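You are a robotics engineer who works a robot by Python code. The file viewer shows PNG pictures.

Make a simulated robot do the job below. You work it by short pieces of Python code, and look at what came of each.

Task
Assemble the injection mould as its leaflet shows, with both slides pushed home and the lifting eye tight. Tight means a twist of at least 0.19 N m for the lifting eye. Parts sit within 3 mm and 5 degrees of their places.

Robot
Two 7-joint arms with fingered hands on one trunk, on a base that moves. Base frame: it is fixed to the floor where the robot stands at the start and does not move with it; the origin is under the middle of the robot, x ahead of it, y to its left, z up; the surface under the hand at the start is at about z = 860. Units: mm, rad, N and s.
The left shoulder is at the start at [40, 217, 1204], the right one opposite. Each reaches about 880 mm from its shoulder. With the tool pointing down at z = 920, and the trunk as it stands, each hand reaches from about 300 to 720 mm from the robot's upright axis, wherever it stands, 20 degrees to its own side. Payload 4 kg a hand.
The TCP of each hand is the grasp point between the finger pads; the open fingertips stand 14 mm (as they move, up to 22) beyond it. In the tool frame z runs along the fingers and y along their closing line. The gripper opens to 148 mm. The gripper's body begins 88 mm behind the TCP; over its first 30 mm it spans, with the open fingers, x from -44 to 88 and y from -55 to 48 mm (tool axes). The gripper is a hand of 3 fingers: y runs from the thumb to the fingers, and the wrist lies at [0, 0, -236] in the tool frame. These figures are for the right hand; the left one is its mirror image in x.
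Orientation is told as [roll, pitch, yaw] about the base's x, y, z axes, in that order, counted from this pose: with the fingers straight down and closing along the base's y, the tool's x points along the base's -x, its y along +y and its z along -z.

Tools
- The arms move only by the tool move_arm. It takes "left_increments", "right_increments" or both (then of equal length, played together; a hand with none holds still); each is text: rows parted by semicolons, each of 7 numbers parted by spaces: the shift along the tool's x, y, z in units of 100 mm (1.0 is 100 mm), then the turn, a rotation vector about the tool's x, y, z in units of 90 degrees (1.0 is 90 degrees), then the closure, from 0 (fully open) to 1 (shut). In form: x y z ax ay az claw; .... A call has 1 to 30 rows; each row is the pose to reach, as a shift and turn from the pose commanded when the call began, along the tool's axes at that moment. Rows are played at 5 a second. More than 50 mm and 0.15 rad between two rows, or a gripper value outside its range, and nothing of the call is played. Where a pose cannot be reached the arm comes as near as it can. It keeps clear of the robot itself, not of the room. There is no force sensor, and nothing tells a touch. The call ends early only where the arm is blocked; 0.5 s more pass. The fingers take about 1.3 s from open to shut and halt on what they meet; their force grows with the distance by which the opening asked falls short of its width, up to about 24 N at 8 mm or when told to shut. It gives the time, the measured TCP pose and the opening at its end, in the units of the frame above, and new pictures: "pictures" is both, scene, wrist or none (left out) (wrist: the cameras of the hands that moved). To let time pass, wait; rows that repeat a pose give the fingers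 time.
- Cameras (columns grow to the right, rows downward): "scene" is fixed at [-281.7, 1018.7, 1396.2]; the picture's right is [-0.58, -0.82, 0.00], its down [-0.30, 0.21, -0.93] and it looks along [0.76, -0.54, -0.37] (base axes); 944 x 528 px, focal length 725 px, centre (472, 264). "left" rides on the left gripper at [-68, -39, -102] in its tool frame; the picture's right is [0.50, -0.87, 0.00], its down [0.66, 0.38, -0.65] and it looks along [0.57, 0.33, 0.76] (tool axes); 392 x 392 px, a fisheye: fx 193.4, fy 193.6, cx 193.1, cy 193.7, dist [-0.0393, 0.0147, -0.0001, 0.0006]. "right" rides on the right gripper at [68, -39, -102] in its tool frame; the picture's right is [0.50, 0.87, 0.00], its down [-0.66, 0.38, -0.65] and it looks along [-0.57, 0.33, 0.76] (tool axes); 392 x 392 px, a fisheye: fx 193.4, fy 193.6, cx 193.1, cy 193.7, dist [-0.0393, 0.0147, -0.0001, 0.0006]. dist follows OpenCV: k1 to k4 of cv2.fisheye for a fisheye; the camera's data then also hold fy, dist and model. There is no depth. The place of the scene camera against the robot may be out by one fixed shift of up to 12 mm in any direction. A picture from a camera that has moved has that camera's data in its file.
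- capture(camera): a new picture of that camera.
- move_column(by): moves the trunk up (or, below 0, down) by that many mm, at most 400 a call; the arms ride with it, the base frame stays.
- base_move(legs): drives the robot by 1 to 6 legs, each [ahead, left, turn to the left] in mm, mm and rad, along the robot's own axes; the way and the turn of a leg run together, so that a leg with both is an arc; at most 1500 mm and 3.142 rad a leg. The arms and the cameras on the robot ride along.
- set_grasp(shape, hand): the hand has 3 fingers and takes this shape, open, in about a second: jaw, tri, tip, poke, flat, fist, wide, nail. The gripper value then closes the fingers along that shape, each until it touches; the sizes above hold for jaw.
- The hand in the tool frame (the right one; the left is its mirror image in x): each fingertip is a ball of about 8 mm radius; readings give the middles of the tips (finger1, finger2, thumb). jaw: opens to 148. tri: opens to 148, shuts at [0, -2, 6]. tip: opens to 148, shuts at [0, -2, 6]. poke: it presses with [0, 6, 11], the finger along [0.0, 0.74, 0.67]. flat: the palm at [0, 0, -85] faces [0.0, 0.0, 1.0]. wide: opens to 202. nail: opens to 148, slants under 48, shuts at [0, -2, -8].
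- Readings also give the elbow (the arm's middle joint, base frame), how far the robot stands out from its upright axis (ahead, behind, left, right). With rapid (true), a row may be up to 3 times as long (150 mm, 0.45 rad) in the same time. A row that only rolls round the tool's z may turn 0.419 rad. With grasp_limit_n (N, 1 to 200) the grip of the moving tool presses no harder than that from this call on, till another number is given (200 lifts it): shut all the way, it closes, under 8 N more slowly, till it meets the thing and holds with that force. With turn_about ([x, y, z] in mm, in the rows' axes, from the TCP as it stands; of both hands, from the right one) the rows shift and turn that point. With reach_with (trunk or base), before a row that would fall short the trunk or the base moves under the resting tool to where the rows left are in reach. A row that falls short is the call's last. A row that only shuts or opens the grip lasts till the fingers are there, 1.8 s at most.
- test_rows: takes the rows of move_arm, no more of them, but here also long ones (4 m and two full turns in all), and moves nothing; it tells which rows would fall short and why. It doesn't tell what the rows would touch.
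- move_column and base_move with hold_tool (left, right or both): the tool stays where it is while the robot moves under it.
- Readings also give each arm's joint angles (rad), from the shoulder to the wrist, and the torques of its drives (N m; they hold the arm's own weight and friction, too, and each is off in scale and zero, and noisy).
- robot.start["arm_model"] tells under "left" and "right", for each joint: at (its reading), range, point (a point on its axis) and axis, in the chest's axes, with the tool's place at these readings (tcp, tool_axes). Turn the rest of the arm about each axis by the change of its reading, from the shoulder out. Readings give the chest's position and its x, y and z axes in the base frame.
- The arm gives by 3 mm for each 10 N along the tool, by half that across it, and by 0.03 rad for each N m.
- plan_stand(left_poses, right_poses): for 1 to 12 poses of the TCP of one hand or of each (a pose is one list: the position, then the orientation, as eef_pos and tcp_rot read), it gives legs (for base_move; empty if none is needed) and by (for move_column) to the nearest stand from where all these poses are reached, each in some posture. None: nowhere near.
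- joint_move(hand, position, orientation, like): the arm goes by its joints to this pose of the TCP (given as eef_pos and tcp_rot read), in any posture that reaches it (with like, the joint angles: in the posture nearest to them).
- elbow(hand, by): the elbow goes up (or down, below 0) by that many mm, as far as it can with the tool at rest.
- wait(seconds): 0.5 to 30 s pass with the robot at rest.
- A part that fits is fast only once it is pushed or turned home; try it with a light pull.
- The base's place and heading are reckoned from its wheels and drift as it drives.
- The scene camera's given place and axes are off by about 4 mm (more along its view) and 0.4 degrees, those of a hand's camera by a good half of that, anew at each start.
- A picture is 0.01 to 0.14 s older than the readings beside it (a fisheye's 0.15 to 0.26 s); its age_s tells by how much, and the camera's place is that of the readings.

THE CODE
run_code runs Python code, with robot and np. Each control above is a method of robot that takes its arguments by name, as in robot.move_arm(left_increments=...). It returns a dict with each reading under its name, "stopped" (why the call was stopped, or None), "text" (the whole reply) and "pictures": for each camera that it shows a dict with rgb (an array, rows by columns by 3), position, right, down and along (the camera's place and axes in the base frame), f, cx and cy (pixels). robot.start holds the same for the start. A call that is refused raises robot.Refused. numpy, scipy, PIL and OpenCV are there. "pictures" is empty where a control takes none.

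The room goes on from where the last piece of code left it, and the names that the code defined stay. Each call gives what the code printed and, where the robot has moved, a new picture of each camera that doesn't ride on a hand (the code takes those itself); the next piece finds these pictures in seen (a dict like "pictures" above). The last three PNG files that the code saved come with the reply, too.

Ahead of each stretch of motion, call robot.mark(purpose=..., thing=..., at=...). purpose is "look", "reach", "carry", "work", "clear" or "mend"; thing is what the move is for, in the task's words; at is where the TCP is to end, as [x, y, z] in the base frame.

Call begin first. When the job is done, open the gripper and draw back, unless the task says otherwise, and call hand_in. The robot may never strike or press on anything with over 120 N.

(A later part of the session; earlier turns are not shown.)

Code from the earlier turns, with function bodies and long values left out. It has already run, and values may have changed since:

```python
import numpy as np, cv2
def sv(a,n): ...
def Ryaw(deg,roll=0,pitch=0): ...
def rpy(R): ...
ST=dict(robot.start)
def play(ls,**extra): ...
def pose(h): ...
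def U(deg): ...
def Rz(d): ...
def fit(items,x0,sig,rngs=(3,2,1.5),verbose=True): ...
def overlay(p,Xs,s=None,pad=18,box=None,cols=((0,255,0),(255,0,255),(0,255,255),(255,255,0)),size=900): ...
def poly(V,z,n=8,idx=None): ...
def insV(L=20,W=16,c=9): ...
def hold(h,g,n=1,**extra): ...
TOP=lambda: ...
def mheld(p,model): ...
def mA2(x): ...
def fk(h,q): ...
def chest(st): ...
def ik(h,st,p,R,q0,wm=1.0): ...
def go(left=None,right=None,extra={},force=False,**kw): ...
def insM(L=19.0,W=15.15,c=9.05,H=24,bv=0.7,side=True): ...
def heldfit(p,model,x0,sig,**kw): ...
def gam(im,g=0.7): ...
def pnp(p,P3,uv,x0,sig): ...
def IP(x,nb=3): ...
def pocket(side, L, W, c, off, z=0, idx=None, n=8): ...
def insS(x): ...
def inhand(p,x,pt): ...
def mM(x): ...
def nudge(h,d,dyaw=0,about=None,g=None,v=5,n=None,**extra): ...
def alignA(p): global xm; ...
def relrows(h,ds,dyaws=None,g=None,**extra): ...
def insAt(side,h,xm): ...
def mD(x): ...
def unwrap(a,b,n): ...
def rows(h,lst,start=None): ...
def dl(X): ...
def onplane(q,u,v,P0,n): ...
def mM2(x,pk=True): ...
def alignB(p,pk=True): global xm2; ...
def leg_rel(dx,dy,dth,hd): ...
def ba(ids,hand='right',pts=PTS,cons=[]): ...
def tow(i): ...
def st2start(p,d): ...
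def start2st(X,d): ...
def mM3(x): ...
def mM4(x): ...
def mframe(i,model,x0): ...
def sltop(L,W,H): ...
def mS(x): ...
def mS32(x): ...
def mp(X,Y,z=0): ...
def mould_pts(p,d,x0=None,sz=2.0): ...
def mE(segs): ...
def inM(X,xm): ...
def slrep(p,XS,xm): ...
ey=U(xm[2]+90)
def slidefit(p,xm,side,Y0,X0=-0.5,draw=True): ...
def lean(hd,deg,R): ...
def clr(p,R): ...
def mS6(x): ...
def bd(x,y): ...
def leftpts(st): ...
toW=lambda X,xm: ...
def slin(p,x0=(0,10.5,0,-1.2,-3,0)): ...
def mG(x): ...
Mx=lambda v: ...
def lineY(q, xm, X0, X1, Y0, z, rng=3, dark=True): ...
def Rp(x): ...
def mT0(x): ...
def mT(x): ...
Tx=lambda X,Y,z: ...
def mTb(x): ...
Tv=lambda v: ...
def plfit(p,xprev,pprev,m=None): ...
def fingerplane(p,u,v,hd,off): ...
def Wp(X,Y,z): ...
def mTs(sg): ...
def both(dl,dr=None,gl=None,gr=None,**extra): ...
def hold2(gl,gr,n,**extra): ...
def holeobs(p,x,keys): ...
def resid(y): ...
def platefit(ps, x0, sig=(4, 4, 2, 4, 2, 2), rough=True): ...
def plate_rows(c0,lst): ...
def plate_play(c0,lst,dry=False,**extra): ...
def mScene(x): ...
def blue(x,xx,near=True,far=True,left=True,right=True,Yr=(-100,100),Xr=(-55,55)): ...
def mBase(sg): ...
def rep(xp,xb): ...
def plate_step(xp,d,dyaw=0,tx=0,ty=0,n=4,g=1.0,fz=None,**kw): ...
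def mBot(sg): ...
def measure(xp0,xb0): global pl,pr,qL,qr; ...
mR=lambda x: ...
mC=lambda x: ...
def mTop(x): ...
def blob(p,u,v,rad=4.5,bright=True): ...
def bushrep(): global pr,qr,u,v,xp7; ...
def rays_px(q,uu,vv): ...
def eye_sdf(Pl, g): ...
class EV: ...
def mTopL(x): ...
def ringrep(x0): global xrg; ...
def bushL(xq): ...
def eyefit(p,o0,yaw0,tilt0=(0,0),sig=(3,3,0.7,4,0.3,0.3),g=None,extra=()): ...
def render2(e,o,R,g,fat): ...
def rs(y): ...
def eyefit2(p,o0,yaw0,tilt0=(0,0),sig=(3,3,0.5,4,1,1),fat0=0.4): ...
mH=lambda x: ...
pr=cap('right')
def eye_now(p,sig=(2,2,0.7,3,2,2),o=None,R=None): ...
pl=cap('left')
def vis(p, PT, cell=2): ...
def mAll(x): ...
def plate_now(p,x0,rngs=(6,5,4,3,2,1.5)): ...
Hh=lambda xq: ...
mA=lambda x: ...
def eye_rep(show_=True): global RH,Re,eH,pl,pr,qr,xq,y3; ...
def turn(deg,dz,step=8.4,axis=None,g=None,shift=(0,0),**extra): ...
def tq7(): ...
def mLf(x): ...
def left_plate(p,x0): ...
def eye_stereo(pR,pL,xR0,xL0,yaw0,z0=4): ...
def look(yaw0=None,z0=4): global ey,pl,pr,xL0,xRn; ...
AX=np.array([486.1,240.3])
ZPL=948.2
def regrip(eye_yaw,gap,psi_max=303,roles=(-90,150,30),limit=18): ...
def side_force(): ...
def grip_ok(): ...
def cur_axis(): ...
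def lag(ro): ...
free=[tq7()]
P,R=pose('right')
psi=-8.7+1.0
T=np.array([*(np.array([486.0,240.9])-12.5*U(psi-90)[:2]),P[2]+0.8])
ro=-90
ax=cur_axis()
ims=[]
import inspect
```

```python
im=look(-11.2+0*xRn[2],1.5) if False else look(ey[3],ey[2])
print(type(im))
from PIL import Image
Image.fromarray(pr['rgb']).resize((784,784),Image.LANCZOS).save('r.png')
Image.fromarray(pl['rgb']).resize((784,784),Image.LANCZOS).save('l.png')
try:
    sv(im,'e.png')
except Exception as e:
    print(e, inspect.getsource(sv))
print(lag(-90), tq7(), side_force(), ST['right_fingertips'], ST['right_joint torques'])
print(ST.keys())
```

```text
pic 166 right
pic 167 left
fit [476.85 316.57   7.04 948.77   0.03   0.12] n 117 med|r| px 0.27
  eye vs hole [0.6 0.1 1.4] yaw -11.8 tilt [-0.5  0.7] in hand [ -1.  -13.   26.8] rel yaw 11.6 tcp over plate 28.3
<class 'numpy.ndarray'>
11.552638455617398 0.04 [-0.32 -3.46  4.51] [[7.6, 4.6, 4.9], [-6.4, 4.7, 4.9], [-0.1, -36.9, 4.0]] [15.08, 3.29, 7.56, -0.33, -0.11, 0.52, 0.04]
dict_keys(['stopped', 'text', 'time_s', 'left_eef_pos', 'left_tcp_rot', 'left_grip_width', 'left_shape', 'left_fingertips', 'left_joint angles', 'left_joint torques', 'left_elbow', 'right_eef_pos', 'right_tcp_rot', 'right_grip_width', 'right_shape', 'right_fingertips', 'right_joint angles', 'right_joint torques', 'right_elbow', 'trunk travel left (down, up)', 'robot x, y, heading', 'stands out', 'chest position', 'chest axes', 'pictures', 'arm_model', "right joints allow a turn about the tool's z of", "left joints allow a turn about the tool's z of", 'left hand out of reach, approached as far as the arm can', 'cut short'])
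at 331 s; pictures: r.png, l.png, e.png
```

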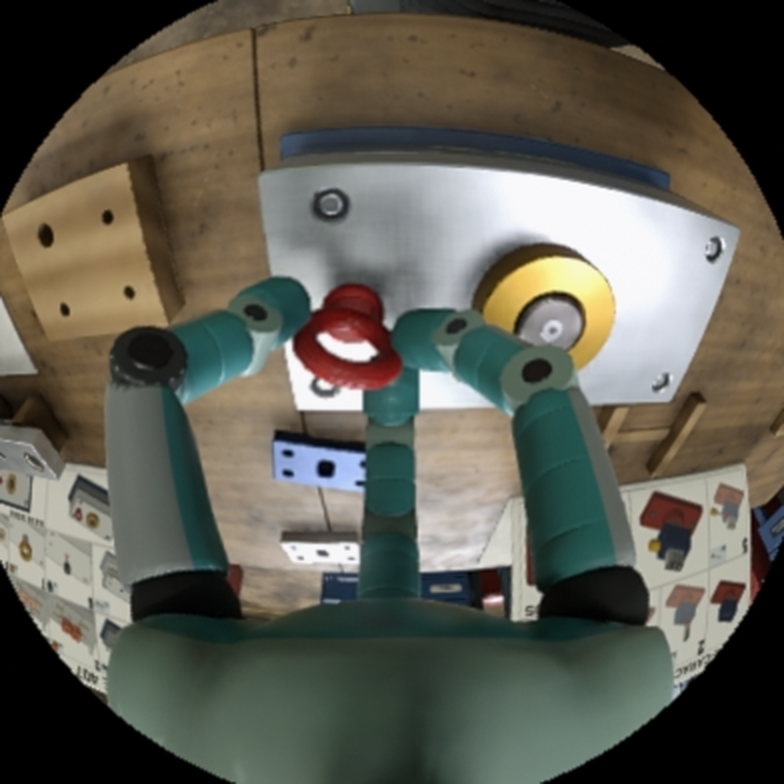

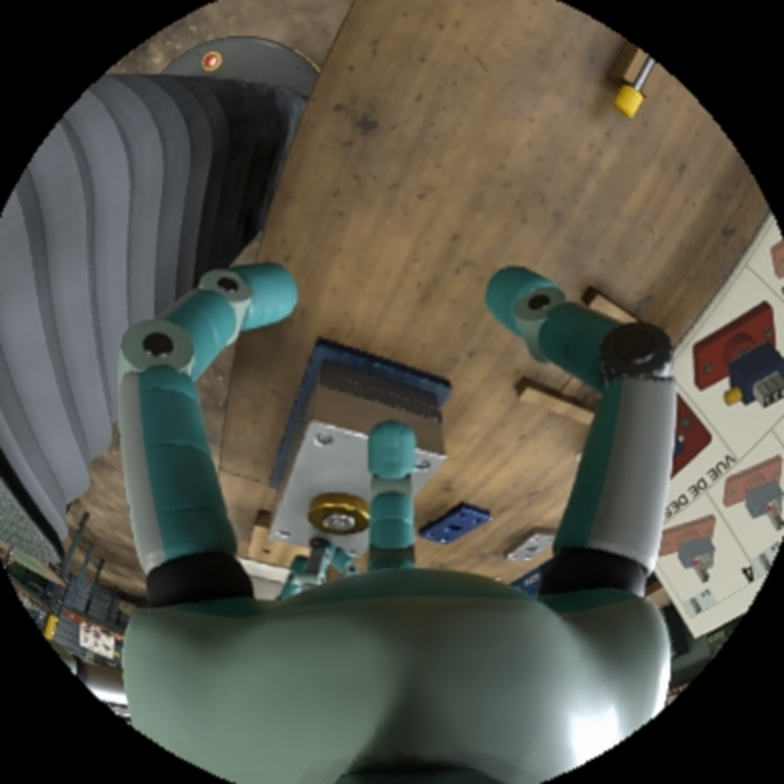

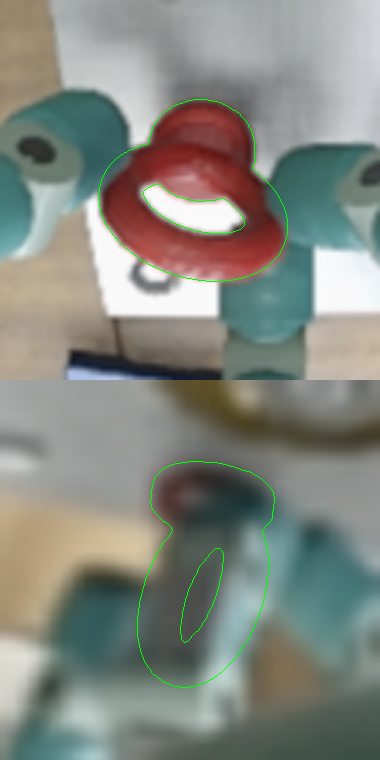

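```python
print(ST["right joints allow a turn about the tool's z of"])
robot.mark(purpose='work',thing='lifting eye',at=[492,254,976])
turn(-8,-0.8,axis=cur_axis(),shift=(0,0.4))
im=look(ey[3]-5,ey[2]); sv(im,'e.png')
print('lag',lag(-90),'tq7',tq7(),side_force(),ST['right_fingertips'],ST['right_joint torques'],ST['right_joint angles'])
Image.fromarray(pr['rgb']).resize((784,784),Image.LANCZOS).save('r.png')
```

```text
[0.698, -5.934]
right [489.3  258.33 976.64] read [490.1 256.6 976.2] rpy [  0.22  -0.07 -31.28] w 24.4 
  tips [[9.0, -0.1, 3.9], [0.1, 3.2, 1.9], [0.5, -18.0, 0.0]] r [ 9.    3.2  18.01] 
  q [1.32, 0.8, -1.21, 2.14, -2.45, 2.27, 2.76] tq [16.89, 8.52, 6.94, -2.65, -1.64, 1.27, -0.13] elb [426.1, -11.7, 1149.6]
t 332.2 base [46.3, 389.0, 0.165] chest [51.0, 392.7, 1208.0] stopped None
pic 168 right
pic 169 left
fit [477.18 315.74   6.41 949.08   0.03   0.27] n 113 med|r| px 0.24
  eye vs hole [ 1.8 -0.7  0.6] yaw -5.2 tilt [-0.3 -1.1] in hand [ -7.5 -16.1  27. ] rel yaw 26.1 tcp over plate 27.6
lag 26.123433141071473 tq7 -0.13 [  4.89 -16.73   7.52] [[9.0, -0.1, 3.9], [0.1, 3.2, 1.9], [0.5, -18.0, 0.0]] [16.89, 8.52, 6.94, -2.65, -1.64, 1.27, -0.13] [1.318, 0.805, -1.213, 2.136, -2.452, 2.267, 2.761]
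at 332 s; pictures: scene, e.png, r.png
```

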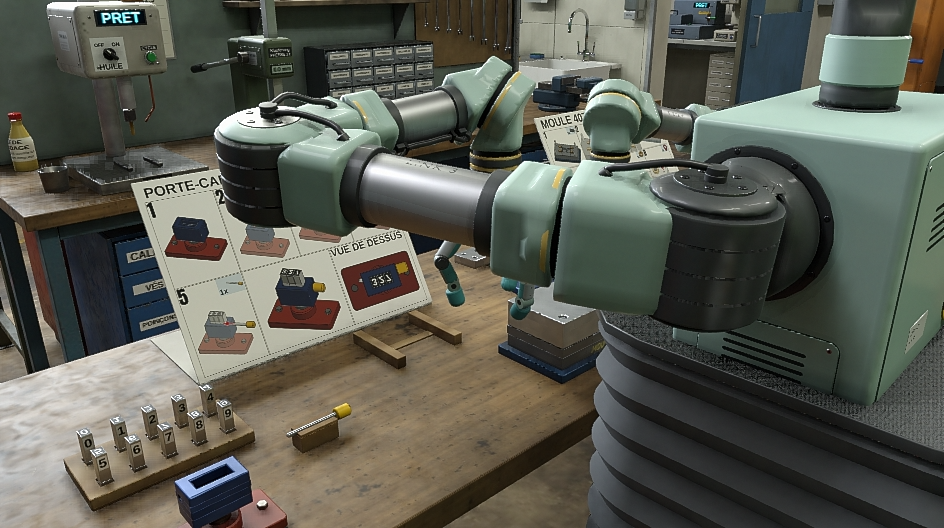

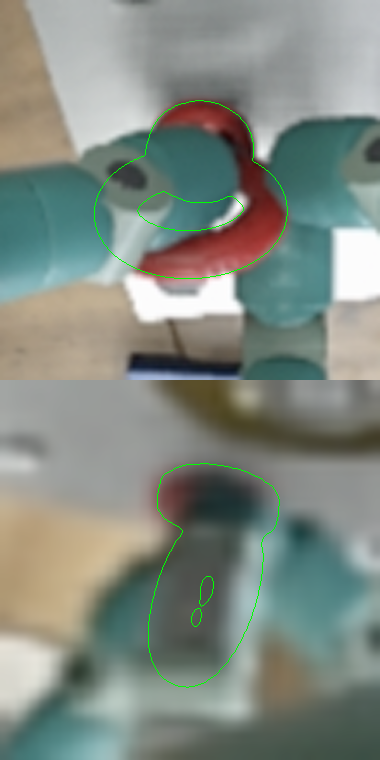

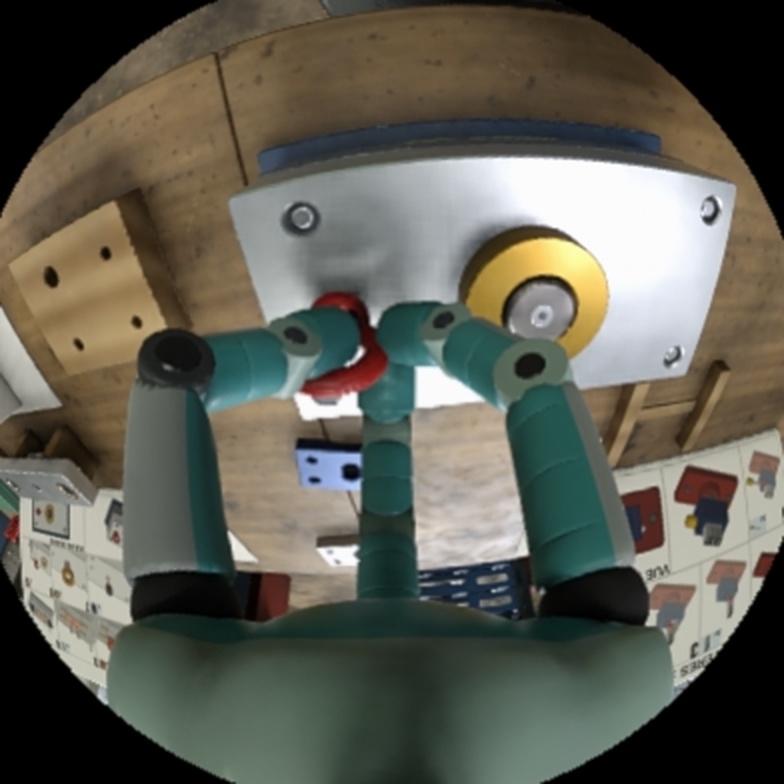

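```python
P,R=pose('right'); xt,yt=R[:,0],R[:,1]; psi0=np.degrees(rpy(R)[2]); g=0.645
hX=82; al=55; psiF=hX+al-60
T=np.array([*(AX+9.5*U(hX+al+90)[:2]),ZPL+29.5]); A3=np.array([*AX,ZPL+29.5]); Z=np.array([0,0,1.])
l=[(P+1.5*xt,R,g),(P+3*xt-2*yt,R,g),(P+3*xt-8*yt+2*Z,Rz(3)@R,g)]
d=psiF-psi0; P3=l[-1][0]
for t,a,h in [(0.16,0.35,5),(0.38,0.6,6),(0.60,0.8,6),(0.82,0.93,4),(0.96,1,1),(1,1,0)]:
    p=P3+(T-P3)*a; p[2]=T[2]+h; l.append((p,Rz(d*t)@R,g))
for p,Rr,_ in l:
    ps=np.degrees(rpy(Rr)[2]); tips=[p[:2]+44*U(ps+k)[:2]-AX for k in (150,30,-90)]
    print(p.round(1),round(ps),[ (round(np.linalg.norm(t_)),round(np.degrees(np.arctan2(t_[1],t_[0])))) for t_ in tips])
tt=robot.test_rows(right_increments=rows('right',l))['text']; print(tt)
robot.mark(purpose='mend',thing='lifting eye',at=T.round(0).tolist())
play({'right':l},rapid=True)
im=look(-14,1.2); sv(im,'e.png')
print('eye yaw',ey[3]+xRn[2],'tq7',tq7(),side_force(),ST['right_fingertips'],ST['right_joint torques'],ST['right_joint angles'])
Image.fromarray(pr['rgb']).resize((784,784),Image.LANCZOS).save('r.png')
```

```text
[488.  259.1 976.6] -31 [(61, 109), (49, 21), (28, -138)]
[485.7 258.2 976.6] -31 [(60, 111), (47, 21), (30, -140)]
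[482.6 253.1 978.6] -28 [(57, 118), (43, 19), (36, -133)]
[481.5 246.2 982.7] -14 [(51, 135), (42, 26), (40, -112)]
[480.8 241.2 983.7] 10 [(49, 161), (41, 46), (42, -87)]
[480.2 237.3 983.7] 34 [(50, -173), (39, 70), (44, -65)]
[479.8 234.7 981.7] 58 [(52, -150), (39, 96), (42, -43)]
[479.6 233.4 978.7] 73 [(53, -137), (39, 114), (41, -29)]
[479.6 233.4 977.7] 77 [(54, -133), (40, 119), (40, -25)]
every row is in reach
right fingertips at the last pose, as now bent (base frame): [[482.0, 217.0, 975.0], [481.0, 226.0, 977.0], [502.0, 221.0, 979.0]]
right [484.02 226.76 979.82] read [483.7 226.1 979.9] rpy [ 0.43  0.06 77.  ] w 72.5 
  tips [[38.3, 22.2, 5.3], [-38.6, 22.1, 5.4], [-0.2, -43.9, 6.6]] r [44.27 44.48 43.9 ] 
  q [1.56, 0.92, -1.52, 2.17, -2.2, 1.97, 1.01] tq [13.73, 0.95, 6.34, -1.11, -0.05, -0.01, -0.03] elb [410.3, -46.7, 1203.4]
t 334.5 base [46.4, 388.8, 0.165] chest [50.6, 388.9, 1206.3] stopped None
pic 170 right
pic 171 left
fit [475.48 311.92   8.15 949.34   0.16   0.09] n 115 med|r| px 0.14
  eye vs hole [-0.2  2.1  2.7] yaw 3.7 tilt [-1.4  0.4] in hand [-13.    1.1  28. ] rel yaw -73.3 tcp over plate 30.7
eye yaw 3.6854851173006438 tq7 -0.03 [-0.1   0.46  0.38] [[38.3, 22.2, 5.3], [-38.6, 22.1, 5.4], [-0.2, -43.9, 6.6]] [13.73, 0.95, 6.34, -1.11, -0.05, -0.01, -0.03] [1.555, 0.918, -1.515, 2.173, -2.197, 1.969, 1.009]
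at 335 s; pictures: scene, e.png, r.png
```

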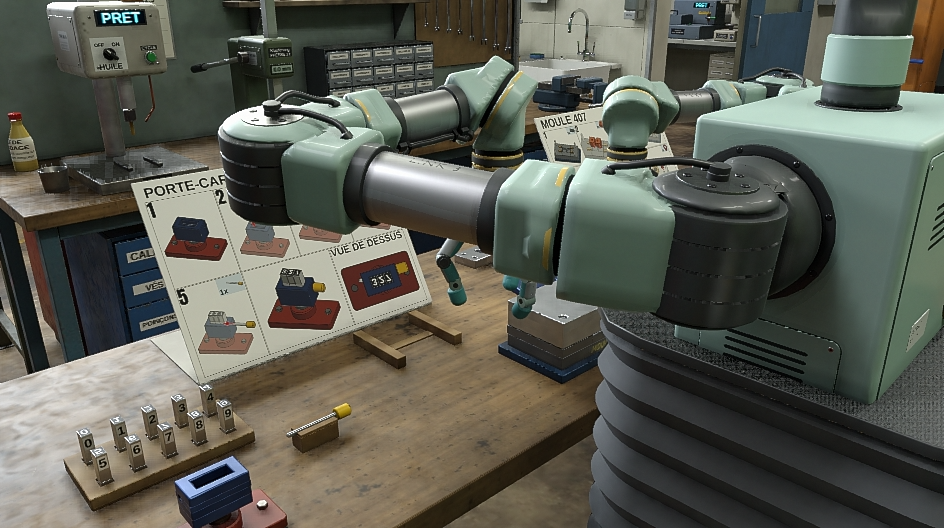

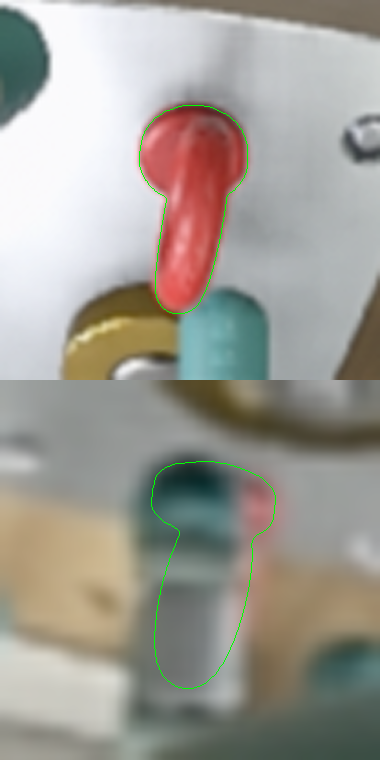

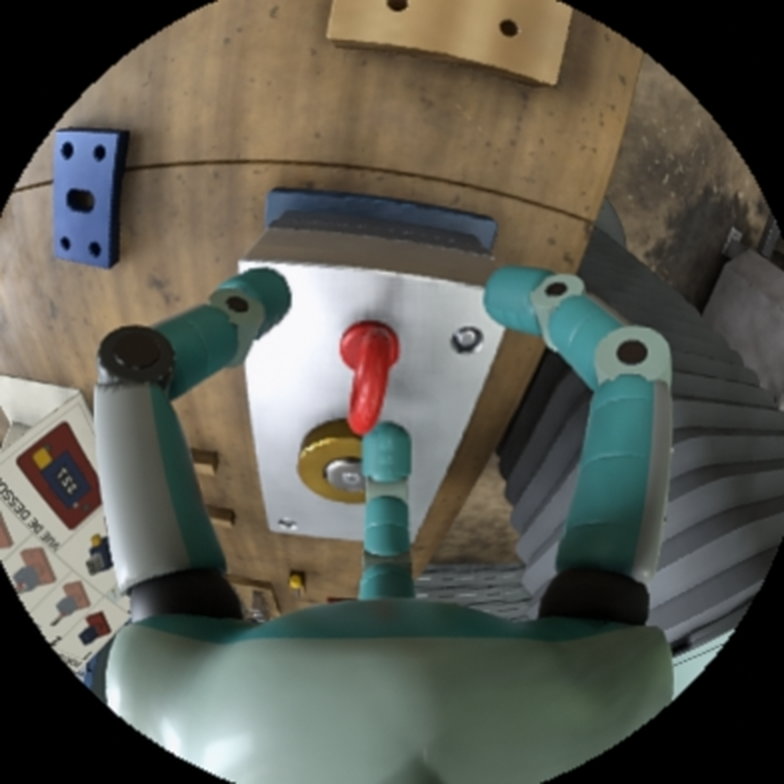

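```python
print(P,R,l[-1][0])
print(rows('right',l))
```

```text
[489.3  258.33 976.64] [[-0.85  0.52  0.  ]
 [ 0.52  0.85  0.  ]
 [-0.    0.   -1.  ]] [479.62 233.35 977.7 ]
-0.32431 0.03362 0.03178 0.00167 -0.00791 1.20309 0.64500; -0.31003 0.05413 0.03204 0.00167 -0.00791 1.20309 0.64500; -0.25303 0.07310 0.01248 0.00171 -0.00775 1.16976 0.64500; -0.18347 0.06798 -0.02846 0.00188 -0.00695 1.01060 0.64500; -0.13380 0.06418 -0.03843 0.00209 -0.00559 0.74592 0.64500; -0.09407 0.06108 -0.03841 0.00223 -0.00417 0.48124 0.64500; -0.06827 0.05892 -0.01840 0.00230 -0.00271 0.21657 0.64500; -0.05440 0.05760 0.01161 0.00231 -0.00176 0.04814 0.64500; -0.05441 0.05753 0.02161 0.00231 -0.00149 0.00001 0.64500
at 335 s; pictures: none, as the robot has not moved
```

```python
P,R=pose('right'); psi0=np.degrees(rpy(R)[2])
axw=(pr['tcp0']+pr['R0']@cur_axis()); print('axis now',axw,'hole',Hh(xRn),'AX',AX)
AX2=0.5*(AX+axw[:2]+(P-pr['tcp0'])[:2]); print(AX2)
hX=93; al=psi0-hX+60; rr=19.5; gP=(109.5-rr)/101.5
c=np.array([*AX2,978.3]); T=c+rr/2*U(hX+al+90); R0_=Ryaw(psi0)
l=[(P+(T-P)*0.7,R0_,0.70),(T,R0_,0.80),(T,R0_,gP),(T,R0_,gP)]
for a in (-4,-11,-18,-23):
    l.append((c+Rz(a)@(T-c),Rz(a)@R0_,gP))
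print(al,T,robot.test_rows(right_increments=rows('right',l))['text'])
robot.mark(purpose='work',thing='lifting eye',at=l[-1][0].round(0).tolist())
play({'right':l})
CMD=(l[-1][0].copy(),l[-1][1].copy())
im=look(-10,1.2); sv(im,'e.png')
def twist():
    F=side_force(); P,R=pose('right'); r_=(P[:2]-AX2)/1000
    return tq7(), tq7()+(r_[1]*F[0]-r_[0]*F[1]), F
print('eye yaw',ey[3]+xRn[2],'vs plate',ey[3],'twist',twist(),'cmd',CMD[0])
Image.fromarray(pr['rgb']).resize((784,784),Image.LANCZOS).save('r.png')
```

```text
axis now [485.96 238.69 951.82] hole [486.21 237.69 949.12] AX [486.1 240.3]
[486.03 239.49]
44.001849777632614 [479.38 232.36 978.3 ] every row is in reach
right fingertips at the last pose, as now bent (base frame): [[436.0, 217.0, 971.0], [481.0, 278.0, 971.0], [512.0, 208.0, 971.0]]
right [476.15 234.99 976.45] read [477.4 235.2 976.2] rpy [-0.05 -0.07 53.75] w 22.2 
  tips [[16.5, 10.7, 5.8], [-17.1, 10.8, 6.0], [0.0, -21.0, 7.7]] r [19.67 20.22 21.  ] 
  q [1.49, 0.9, -1.44, 2.2, -2.25, 2.03, 1.43] tq [11.91, 1.2, 5.99, 0.03, 0.44, 0.45, 0.07] elb [419.6, -35.1, 1191.2]
t 337.7 base [46.4, 388.8, 0.165] chest [51.0, 388.9, 1206.3] stopped None
pic 172 right
pic 173 left
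fit [476.   312.47   7.03 948.72   0.28  -0.13] n 98 med|r| px 0.16
  eye vs hole [-0.1  1.7  2.1] yaw -11.4 tilt [-2.3 -0.6] in hand [-9.  -4.4 26. ] rel yaw -65.2 tcp over plate 28.1
eye yaw -11.423725890346564 vs plate -18.45838615820834 twist (0.07, np.float64(0.07523554871659935), array([-2.32, -0.53, -3.23])) cmd [477.12 235.53 978.3 ]
at 338 s; pictures: scene, e.png, r.png
```

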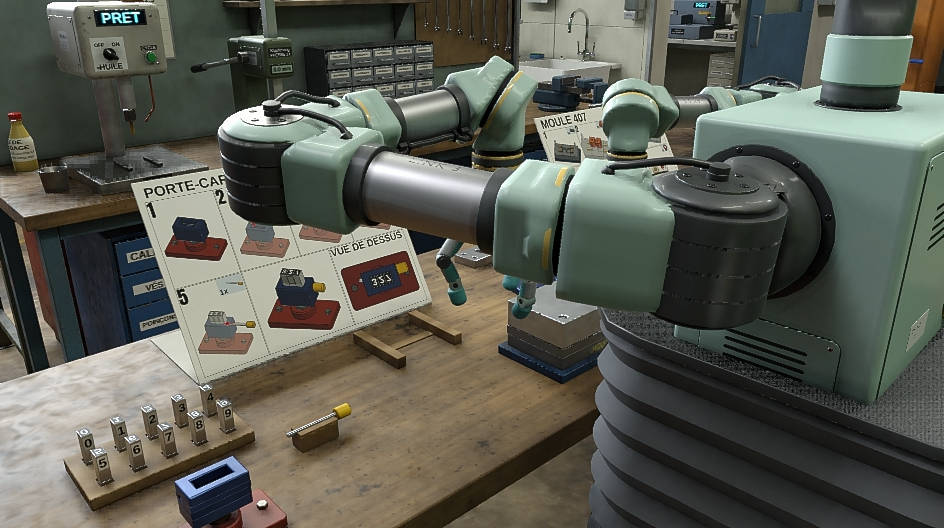

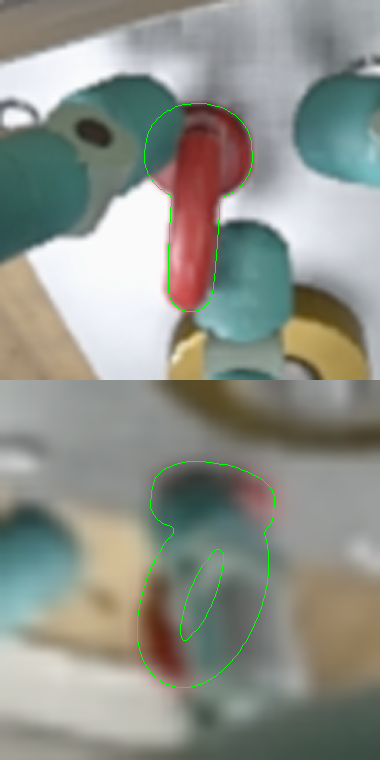

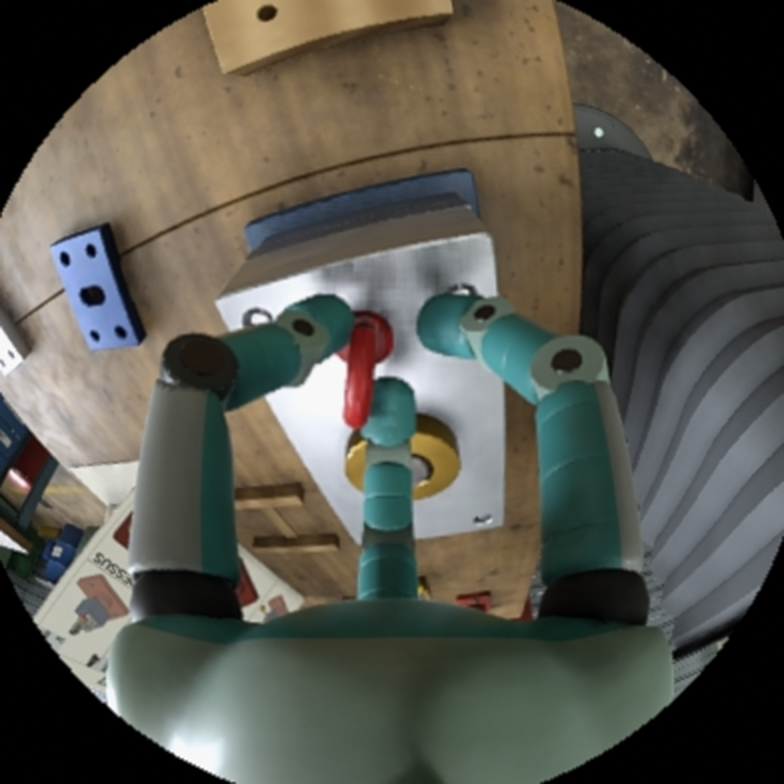

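```python
def step(deg,dz=0,shift=(0,0)):
    turn(deg,dz,axis=np.array([-8.6,-4.7,26.]),shift=shift,step=6)
    im=look(ey[3]+xRn[2]+deg*0.3,1.2); sv(im,'e.png')
    ps=np.degrees(rpy(pose('right')[1])[2]); e=ey[3]+xRn[2]
    print('eye yaw %.1f vs plate %.1f alpha %.1f'%(e,ey[3],ps+60-e-90),'twist',twist())
    Image.fromarray(pr['rgb']).resize((784,784),Image.LANCZOS).save('r.png')
robot.mark(purpose='work',thing='lifting eye',at=[476,237,978])
step(-10,1.2,(0.3,0))
```

```text
right [476.09 237.47 977.85] read [476.4 236.  976.5] rpy [-0.24 -0.09 43.71] w 22.8 
  tips [[16.5, 10.7, 5.8], [-17.1, 10.8, 6.0], [0.6, -19.9, 5.9]] r [19.67 20.22 19.91] 
  q [1.47, 0.89, -1.42, 2.2, -2.28, 2.06, 1.6] tq [13.92, 0.05, 6.45, -0.03, 0.23, 0.25, 0.05] elb [414.5, -34.5, 1187.8]
t 339.0 base [46.3, 388.8, 0.165] chest [51.1, 388.6, 1206.3] stopped None
pic 174 right
pic 175 left
fit [476.28 313.79   6.91 950.04   0.06  -0.15] n 76 med|r| px 0.11
  eye vs hole [0.7 1.4 2. ] yaw -21.6 tilt [-1.6 -1.9] in hand [-9.4 -4.2 25.9] rel yaw -65.3 tcp over plate 27.9
eye yaw -21.6 vs plate -28.5 alpha 35.3 twist (0.05, np.float64(0.05206342347073517), array([-1.38, -0.07,  1.78]))
at 339 s; pictures: scene, e.png, r.png
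```

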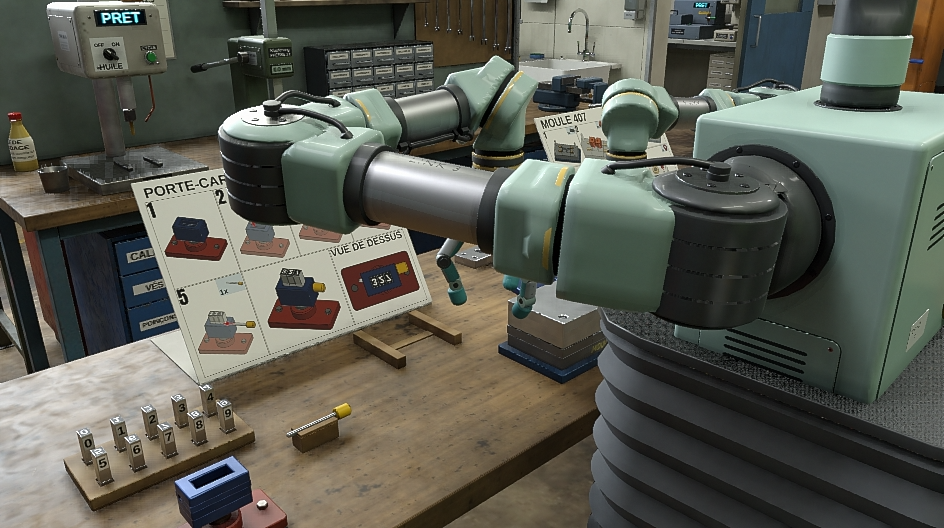

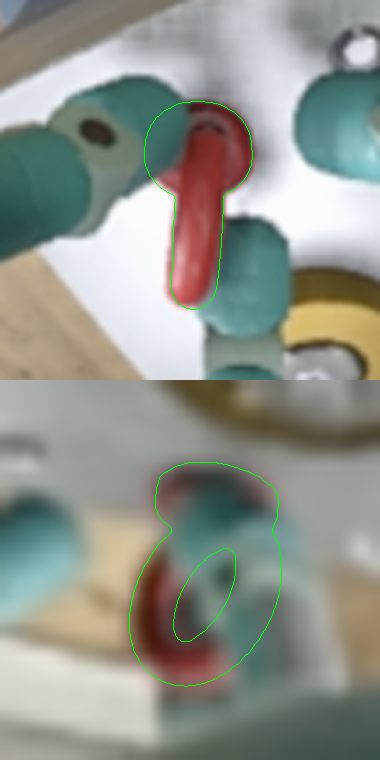

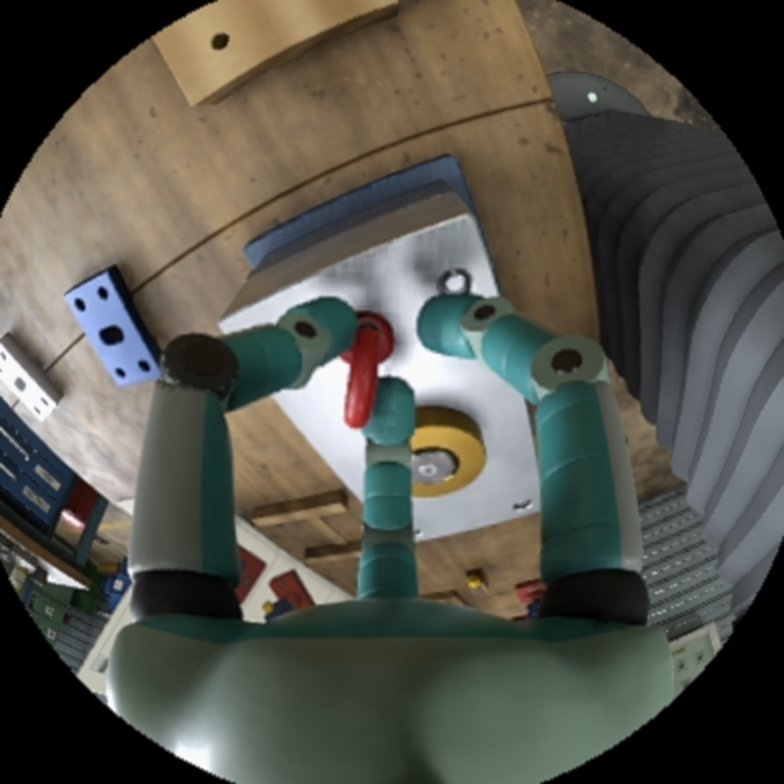

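```python
robot.mark(purpose='work',thing='lifting eye',at=[481,248,977])
for k in range(4):
    q7=ST['right_joint angles'][6]; room=np.degrees(2.97-q7)
    if room<6: break
    d=min(19,room)
    turn(-d,-0.06,axis=np.array([-8.6,-4.7,26.]),step=8.4)
    tw=twist(); im=look(ey[3]+xRn[2]-d,1.2); ps=np.degrees(rpy(pose('right')[1])[2]); e=ey[3]+xRn[2]; alpha=ps+60-e-90
    print('>>> eye yaw %.1f vs plate %.1f alpha %.1f'%(e,ey[3],alpha),'twist',tw)
    if tw[1]>0.13 or alpha<29: break
sv(im,'e.png'); Image.fromarray(pr['rgb']).resize((784,784),Image.LANCZOS).save('r.png')
```

```text
right [475.08 238.74 976.62] read [475.3 238.8 977.6] rpy [-0.15 -0.02 25.09] w 23.0 
  tips [[16.5, 10.7, 5.8], [-18.0, 9.1, 4.4], [0.2, -19.1, 5.5]] r [19.67 20.17 19.1 ] 
  q [1.43, 0.88, -1.36, 2.2, -2.31, 2.11, 1.9] tq [12.98, 0.5, 6.58, -0.33, 0.28, 0.26, 0.07] elb [416.9, -35.5, 1179.6]
t 340.2 base [46.4, 388.8, 0.165] chest [51.1, 388.8, 1206.3] stopped None
pic 176 right
pic 177 left
fit [476.79 313.67   6.95 948.2    0.21  -0.04] n 78 med|r| px 0.13
  eye vs hole [0.9 0.7 1.9] yaw -44.4 tilt [ 0.1 -2.1] in hand [-11.1  -3.8  26.8] rel yaw -69.5 tcp over plate 28.7
>>> eye yaw -44.4 vs plate -51.4 alpha 39.5 twist (0.07, np.float64(0.0723556299498889), array([-1.58,  0.11, -0.76]))
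right [476.02 243.48 977.95] read [475.8 242.4 977.4] rpy [-0.18 -0.14  5.83] w 24.2 
  tips [[16.5, 10.7, 5.8], [-15.6, 10.9, 5.6], [0.3, -20.0, 4.4]] r [19.67 19.03 20.  ] 
  q [1.39, 0.86, -1.3, 2.2, -2.36, 2.17, 2.2] tq [13.29, 0.97, 6.92, -0.73, 0.17, -0.03, 0.07] elb [419.9, -27.2, 1169.6]
t 341.5 base [46.3, 388.8, 0.165] chest [50.8, 388.8, 1206.3] stopped None
pic 178 right
pic 179 left
fit [477.07 315.36   6.94 948.78   0.28   0.08] n 102 med|r| px 0.13
  eye vs hole [0.6 0.5 1.5] yaw -62.5 tilt [-0.  -1.4] in hand [-10.4  -3.   28. ] rel yaw -68.3 tcp over plate 29.5
>>> eye yaw -62.5 vs plate -69.4 alpha 38.3 twist (0.07, np.float64(0.08233204678918565), array([-0.99,  1.63, -0.42]))
right [477.95 245.57 978.85] read [478.1 245.4 978.3] rpy [ -0.09   0.16 -13.19] w 22.5 
  tips [[16.5, 10.7, 5.8], [-16.3, 9.7, 5.6], [-0.6, -18.7, 5.9]] r [19.67 18.97 18.71] 
  q [1.35, 0.84, -1.25, 2.18, -2.4, 2.24, 2.49] tq [13.22, 1.15, 6.69, -1.01, -0.29, -0.06, 0.08] elb [419.1, -23.5, 1159.4]
t 342.6 base [46.4, 388.8, 0.165] chest [50.5, 388.9, 1206.3] stopped None
pic 180 right
pic 181 left
fit [478.86 314.51   5.85 949.69   0.27   0.04] n 114 med|r| px 0.17
  eye vs hole [1.1 0.3 0.7] yaw -80.7 tilt [-0.4 -1.2] in hand [-10.8  -2.9  28.8] rel yaw -67.5 tcp over plate 29.5
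>>> eye yaw -80.7 vs plate -86.5 alpha 37.5 twist (0.08, np.float64(0.0829877841359124), array([ 0.85, -0.27, -1.56]))
right [479.5  248.43 978.57] read [479.3 247.1 978.7] rpy [ -0.3    0.11 -32.01] w 23.8 
  tips [[16.5, 10.7, 5.8], [-18.2, 9.7, 5.9], [-0.6, -18.7, 5.9]] r [19.67 20.62 18.71] 
  q [1.31, 0.82, -1.19, 2.18, -2.46, 2.31, 2.77] tq [13.61, 1.86, 6.77, -0.16, -0.08, 0.07, 0.07] elb [421.0, -20.9, 1148.0]
t 343.8 base [46.4, 388.8, 0.165] chest [50.9, 388.9, 1206.3] stopped None
pic 182 right
pic 183 left
fit [477.35 314.53   6.72 948.71   0.1    0.01] n 116 med|r| px 0.22
  eye vs hole [ 0.9 -0.4  0.6] yaw -99.7 tilt [-0.3 -1.4] in hand [-11.1  -3.1  29.4] rel yaw -67.7 tcp over plate 30.0
>>> eye yaw -99.7 vs plate -106.5 alpha 37.7 twist (0.07, np.float64(0.06837962067191851), array([-0.06, -0.17,  0.08]))
at 344 s; pictures: scene, e.png, r.png
```

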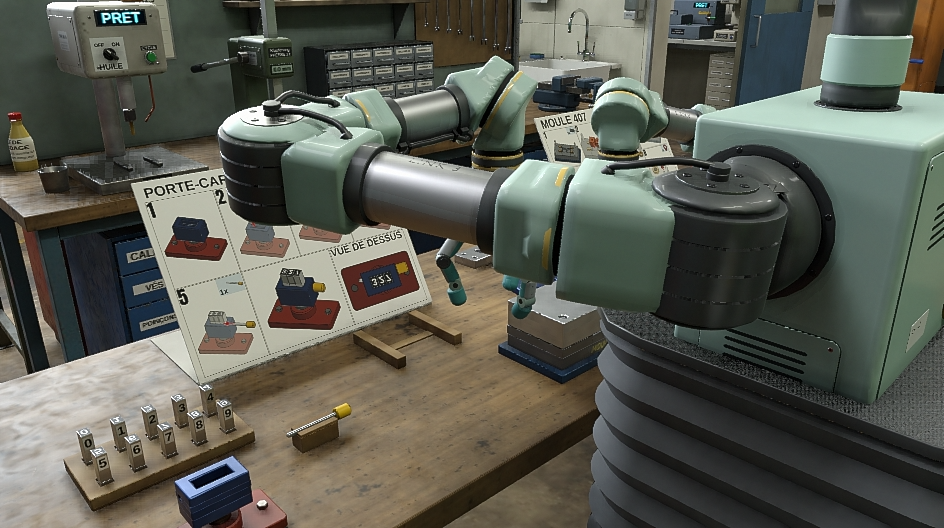

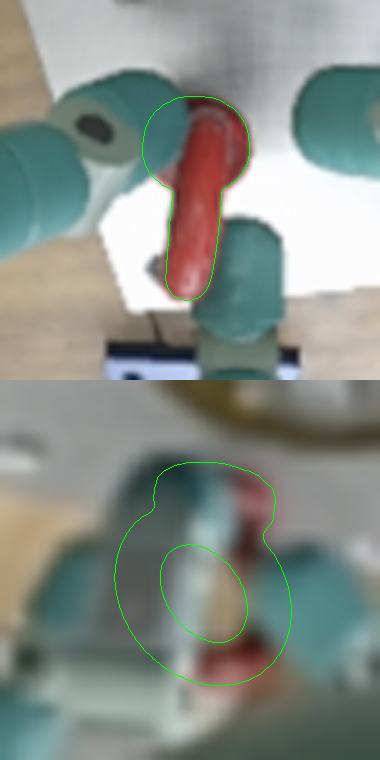

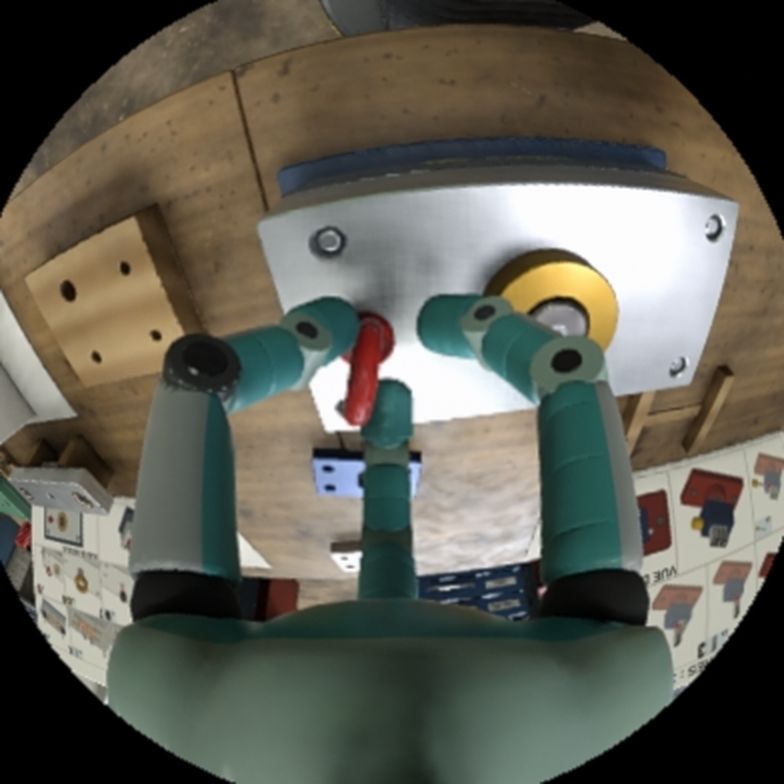

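```python
AX2=np.array([486.1,240.0]); ZT=978.3
def wind(e,psi_max=300,al=46,first=33):
    P,R=pose('right'); psi0=np.degrees(rpy(R)[2]); c=np.array([*AX2,ZT]); Z=np.array([0,0,1.])
    psi,role,hX=max((e+90+180*m+al-30-ro,ro,e+90+180*m) for ro in (30,150,270) for m in range(-8,9) if e+90+180*m+al-30-ro<=psi_max)
    T=c+rr/2*U(hX+al+90); d=psi-psi0; n=int(np.ceil(d/24.5))+1; wt=np.ones(n); wt[0]=.5; wt[-1]=.5; s=np.cumsum(wt)/wt.sum(); R0_=Ryaw(psi0); l=[]
    for t in s:
        a=np.clip((t-0.05)/0.85,0,1); l.append((P+(T-P)*a+Z*5*min(1,t/0.15,(1-t)/0.15),Rz(d*t)@R0_,0.645))
    RT=l[-1][1]; l+=[(T,RT,0.74),(T,RT,0.83),(T,RT,gP),(T,RT,gP)]
    for a in np.array([0.15,0.42,0.70,0.92,1])*-first: l.append((c+Rz(a)@(T-c),Rz(a)@RT,gP))
    ax=RT.T@(c-T); ax[2]=29
    tt=robot.test_rows(right_increments=rows('right',l))['text']; print(psi0,'->',psi,role,T,ax,len(l),tt)
    if 'short' in tt: raise RuntimeError
    robot.mark(purpose='work',thing='lifting eye',at=l[-1][0].round(0).tolist())
    play({'right':l},rapid=True); return role,ax
def report(eg):
    tw=twist(); im=look(eg,1.0); ps=np.degrees(rpy(pose('right')[1])[2]); e=ey[3]+xRn[2]; alpha=(ps+role+30-e-90+40)%180-40
    print('>>> eye yaw %.1f vs plate %.1f alpha %.1f'%(e,ey[3],alpha),'twist',tw); sv(im,'e.png'); Image.fromarray(pr['rgb']).resize((784,784),Image.LANCZOS).save('r.png')
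    return tw[1],alpha,e
role,axH=wind(-99.7)
tw,alpha,e=report(-124)
```

```text
-32.00582318544291 -> 276.29999999999995 270 [491.87 232.14 978.3 ] [ 8.44 -4.87 29.  ] 23 every row is in reach
right fingertips at the last pose, as now bent (base frame): [[505.0, 240.0, 972.0], [489.0, 208.0, 972.0], [471.0, 238.0, 972.0]]
right [485.84 230.27 978.21] read [487.1 228.4 978.8] rpy [  -0.09    0.1  -116.76] w 23.4 
  tips [[17.5, 10.2, 5.6], [-17.5, 9.8, 6.1], [-0.7, -18.5, 4.8]] r [20.26 20.06 18.51] 
  q [1.83, 0.88, -1.9, 2.16, -2.0, 1.65, -1.75] tq [14.17, -2.52, 6.74, -1.74, 0.07, -0.12, 0.08] elb [408.7, -35.2, 1266.0]
t 350.7 base [46.4, 388.8, 0.165] chest [51.8, 387.9, 1208.9] stopped None
pic 184 right
pic 185 left
fit [477.23 312.85   7.17 948.9   -0.24   0.01] n 52 med|r| px 0.06
  eye vs hole [0.1 1.1 1.6] yaw -125.5 tilt [-0.9  0. ] in hand [ 8.5 -3.5 27.3] rel yaw -8.7 tcp over plate 28.9
>>> eye yaw -125.5 vs plate -132.7 alpha 38.7 twist (0.08, np.float64(0.08505938427925318), array([-0.48,  1.36,  1.73]))
at 351 s; pictures: scene, e.png, r.png
```

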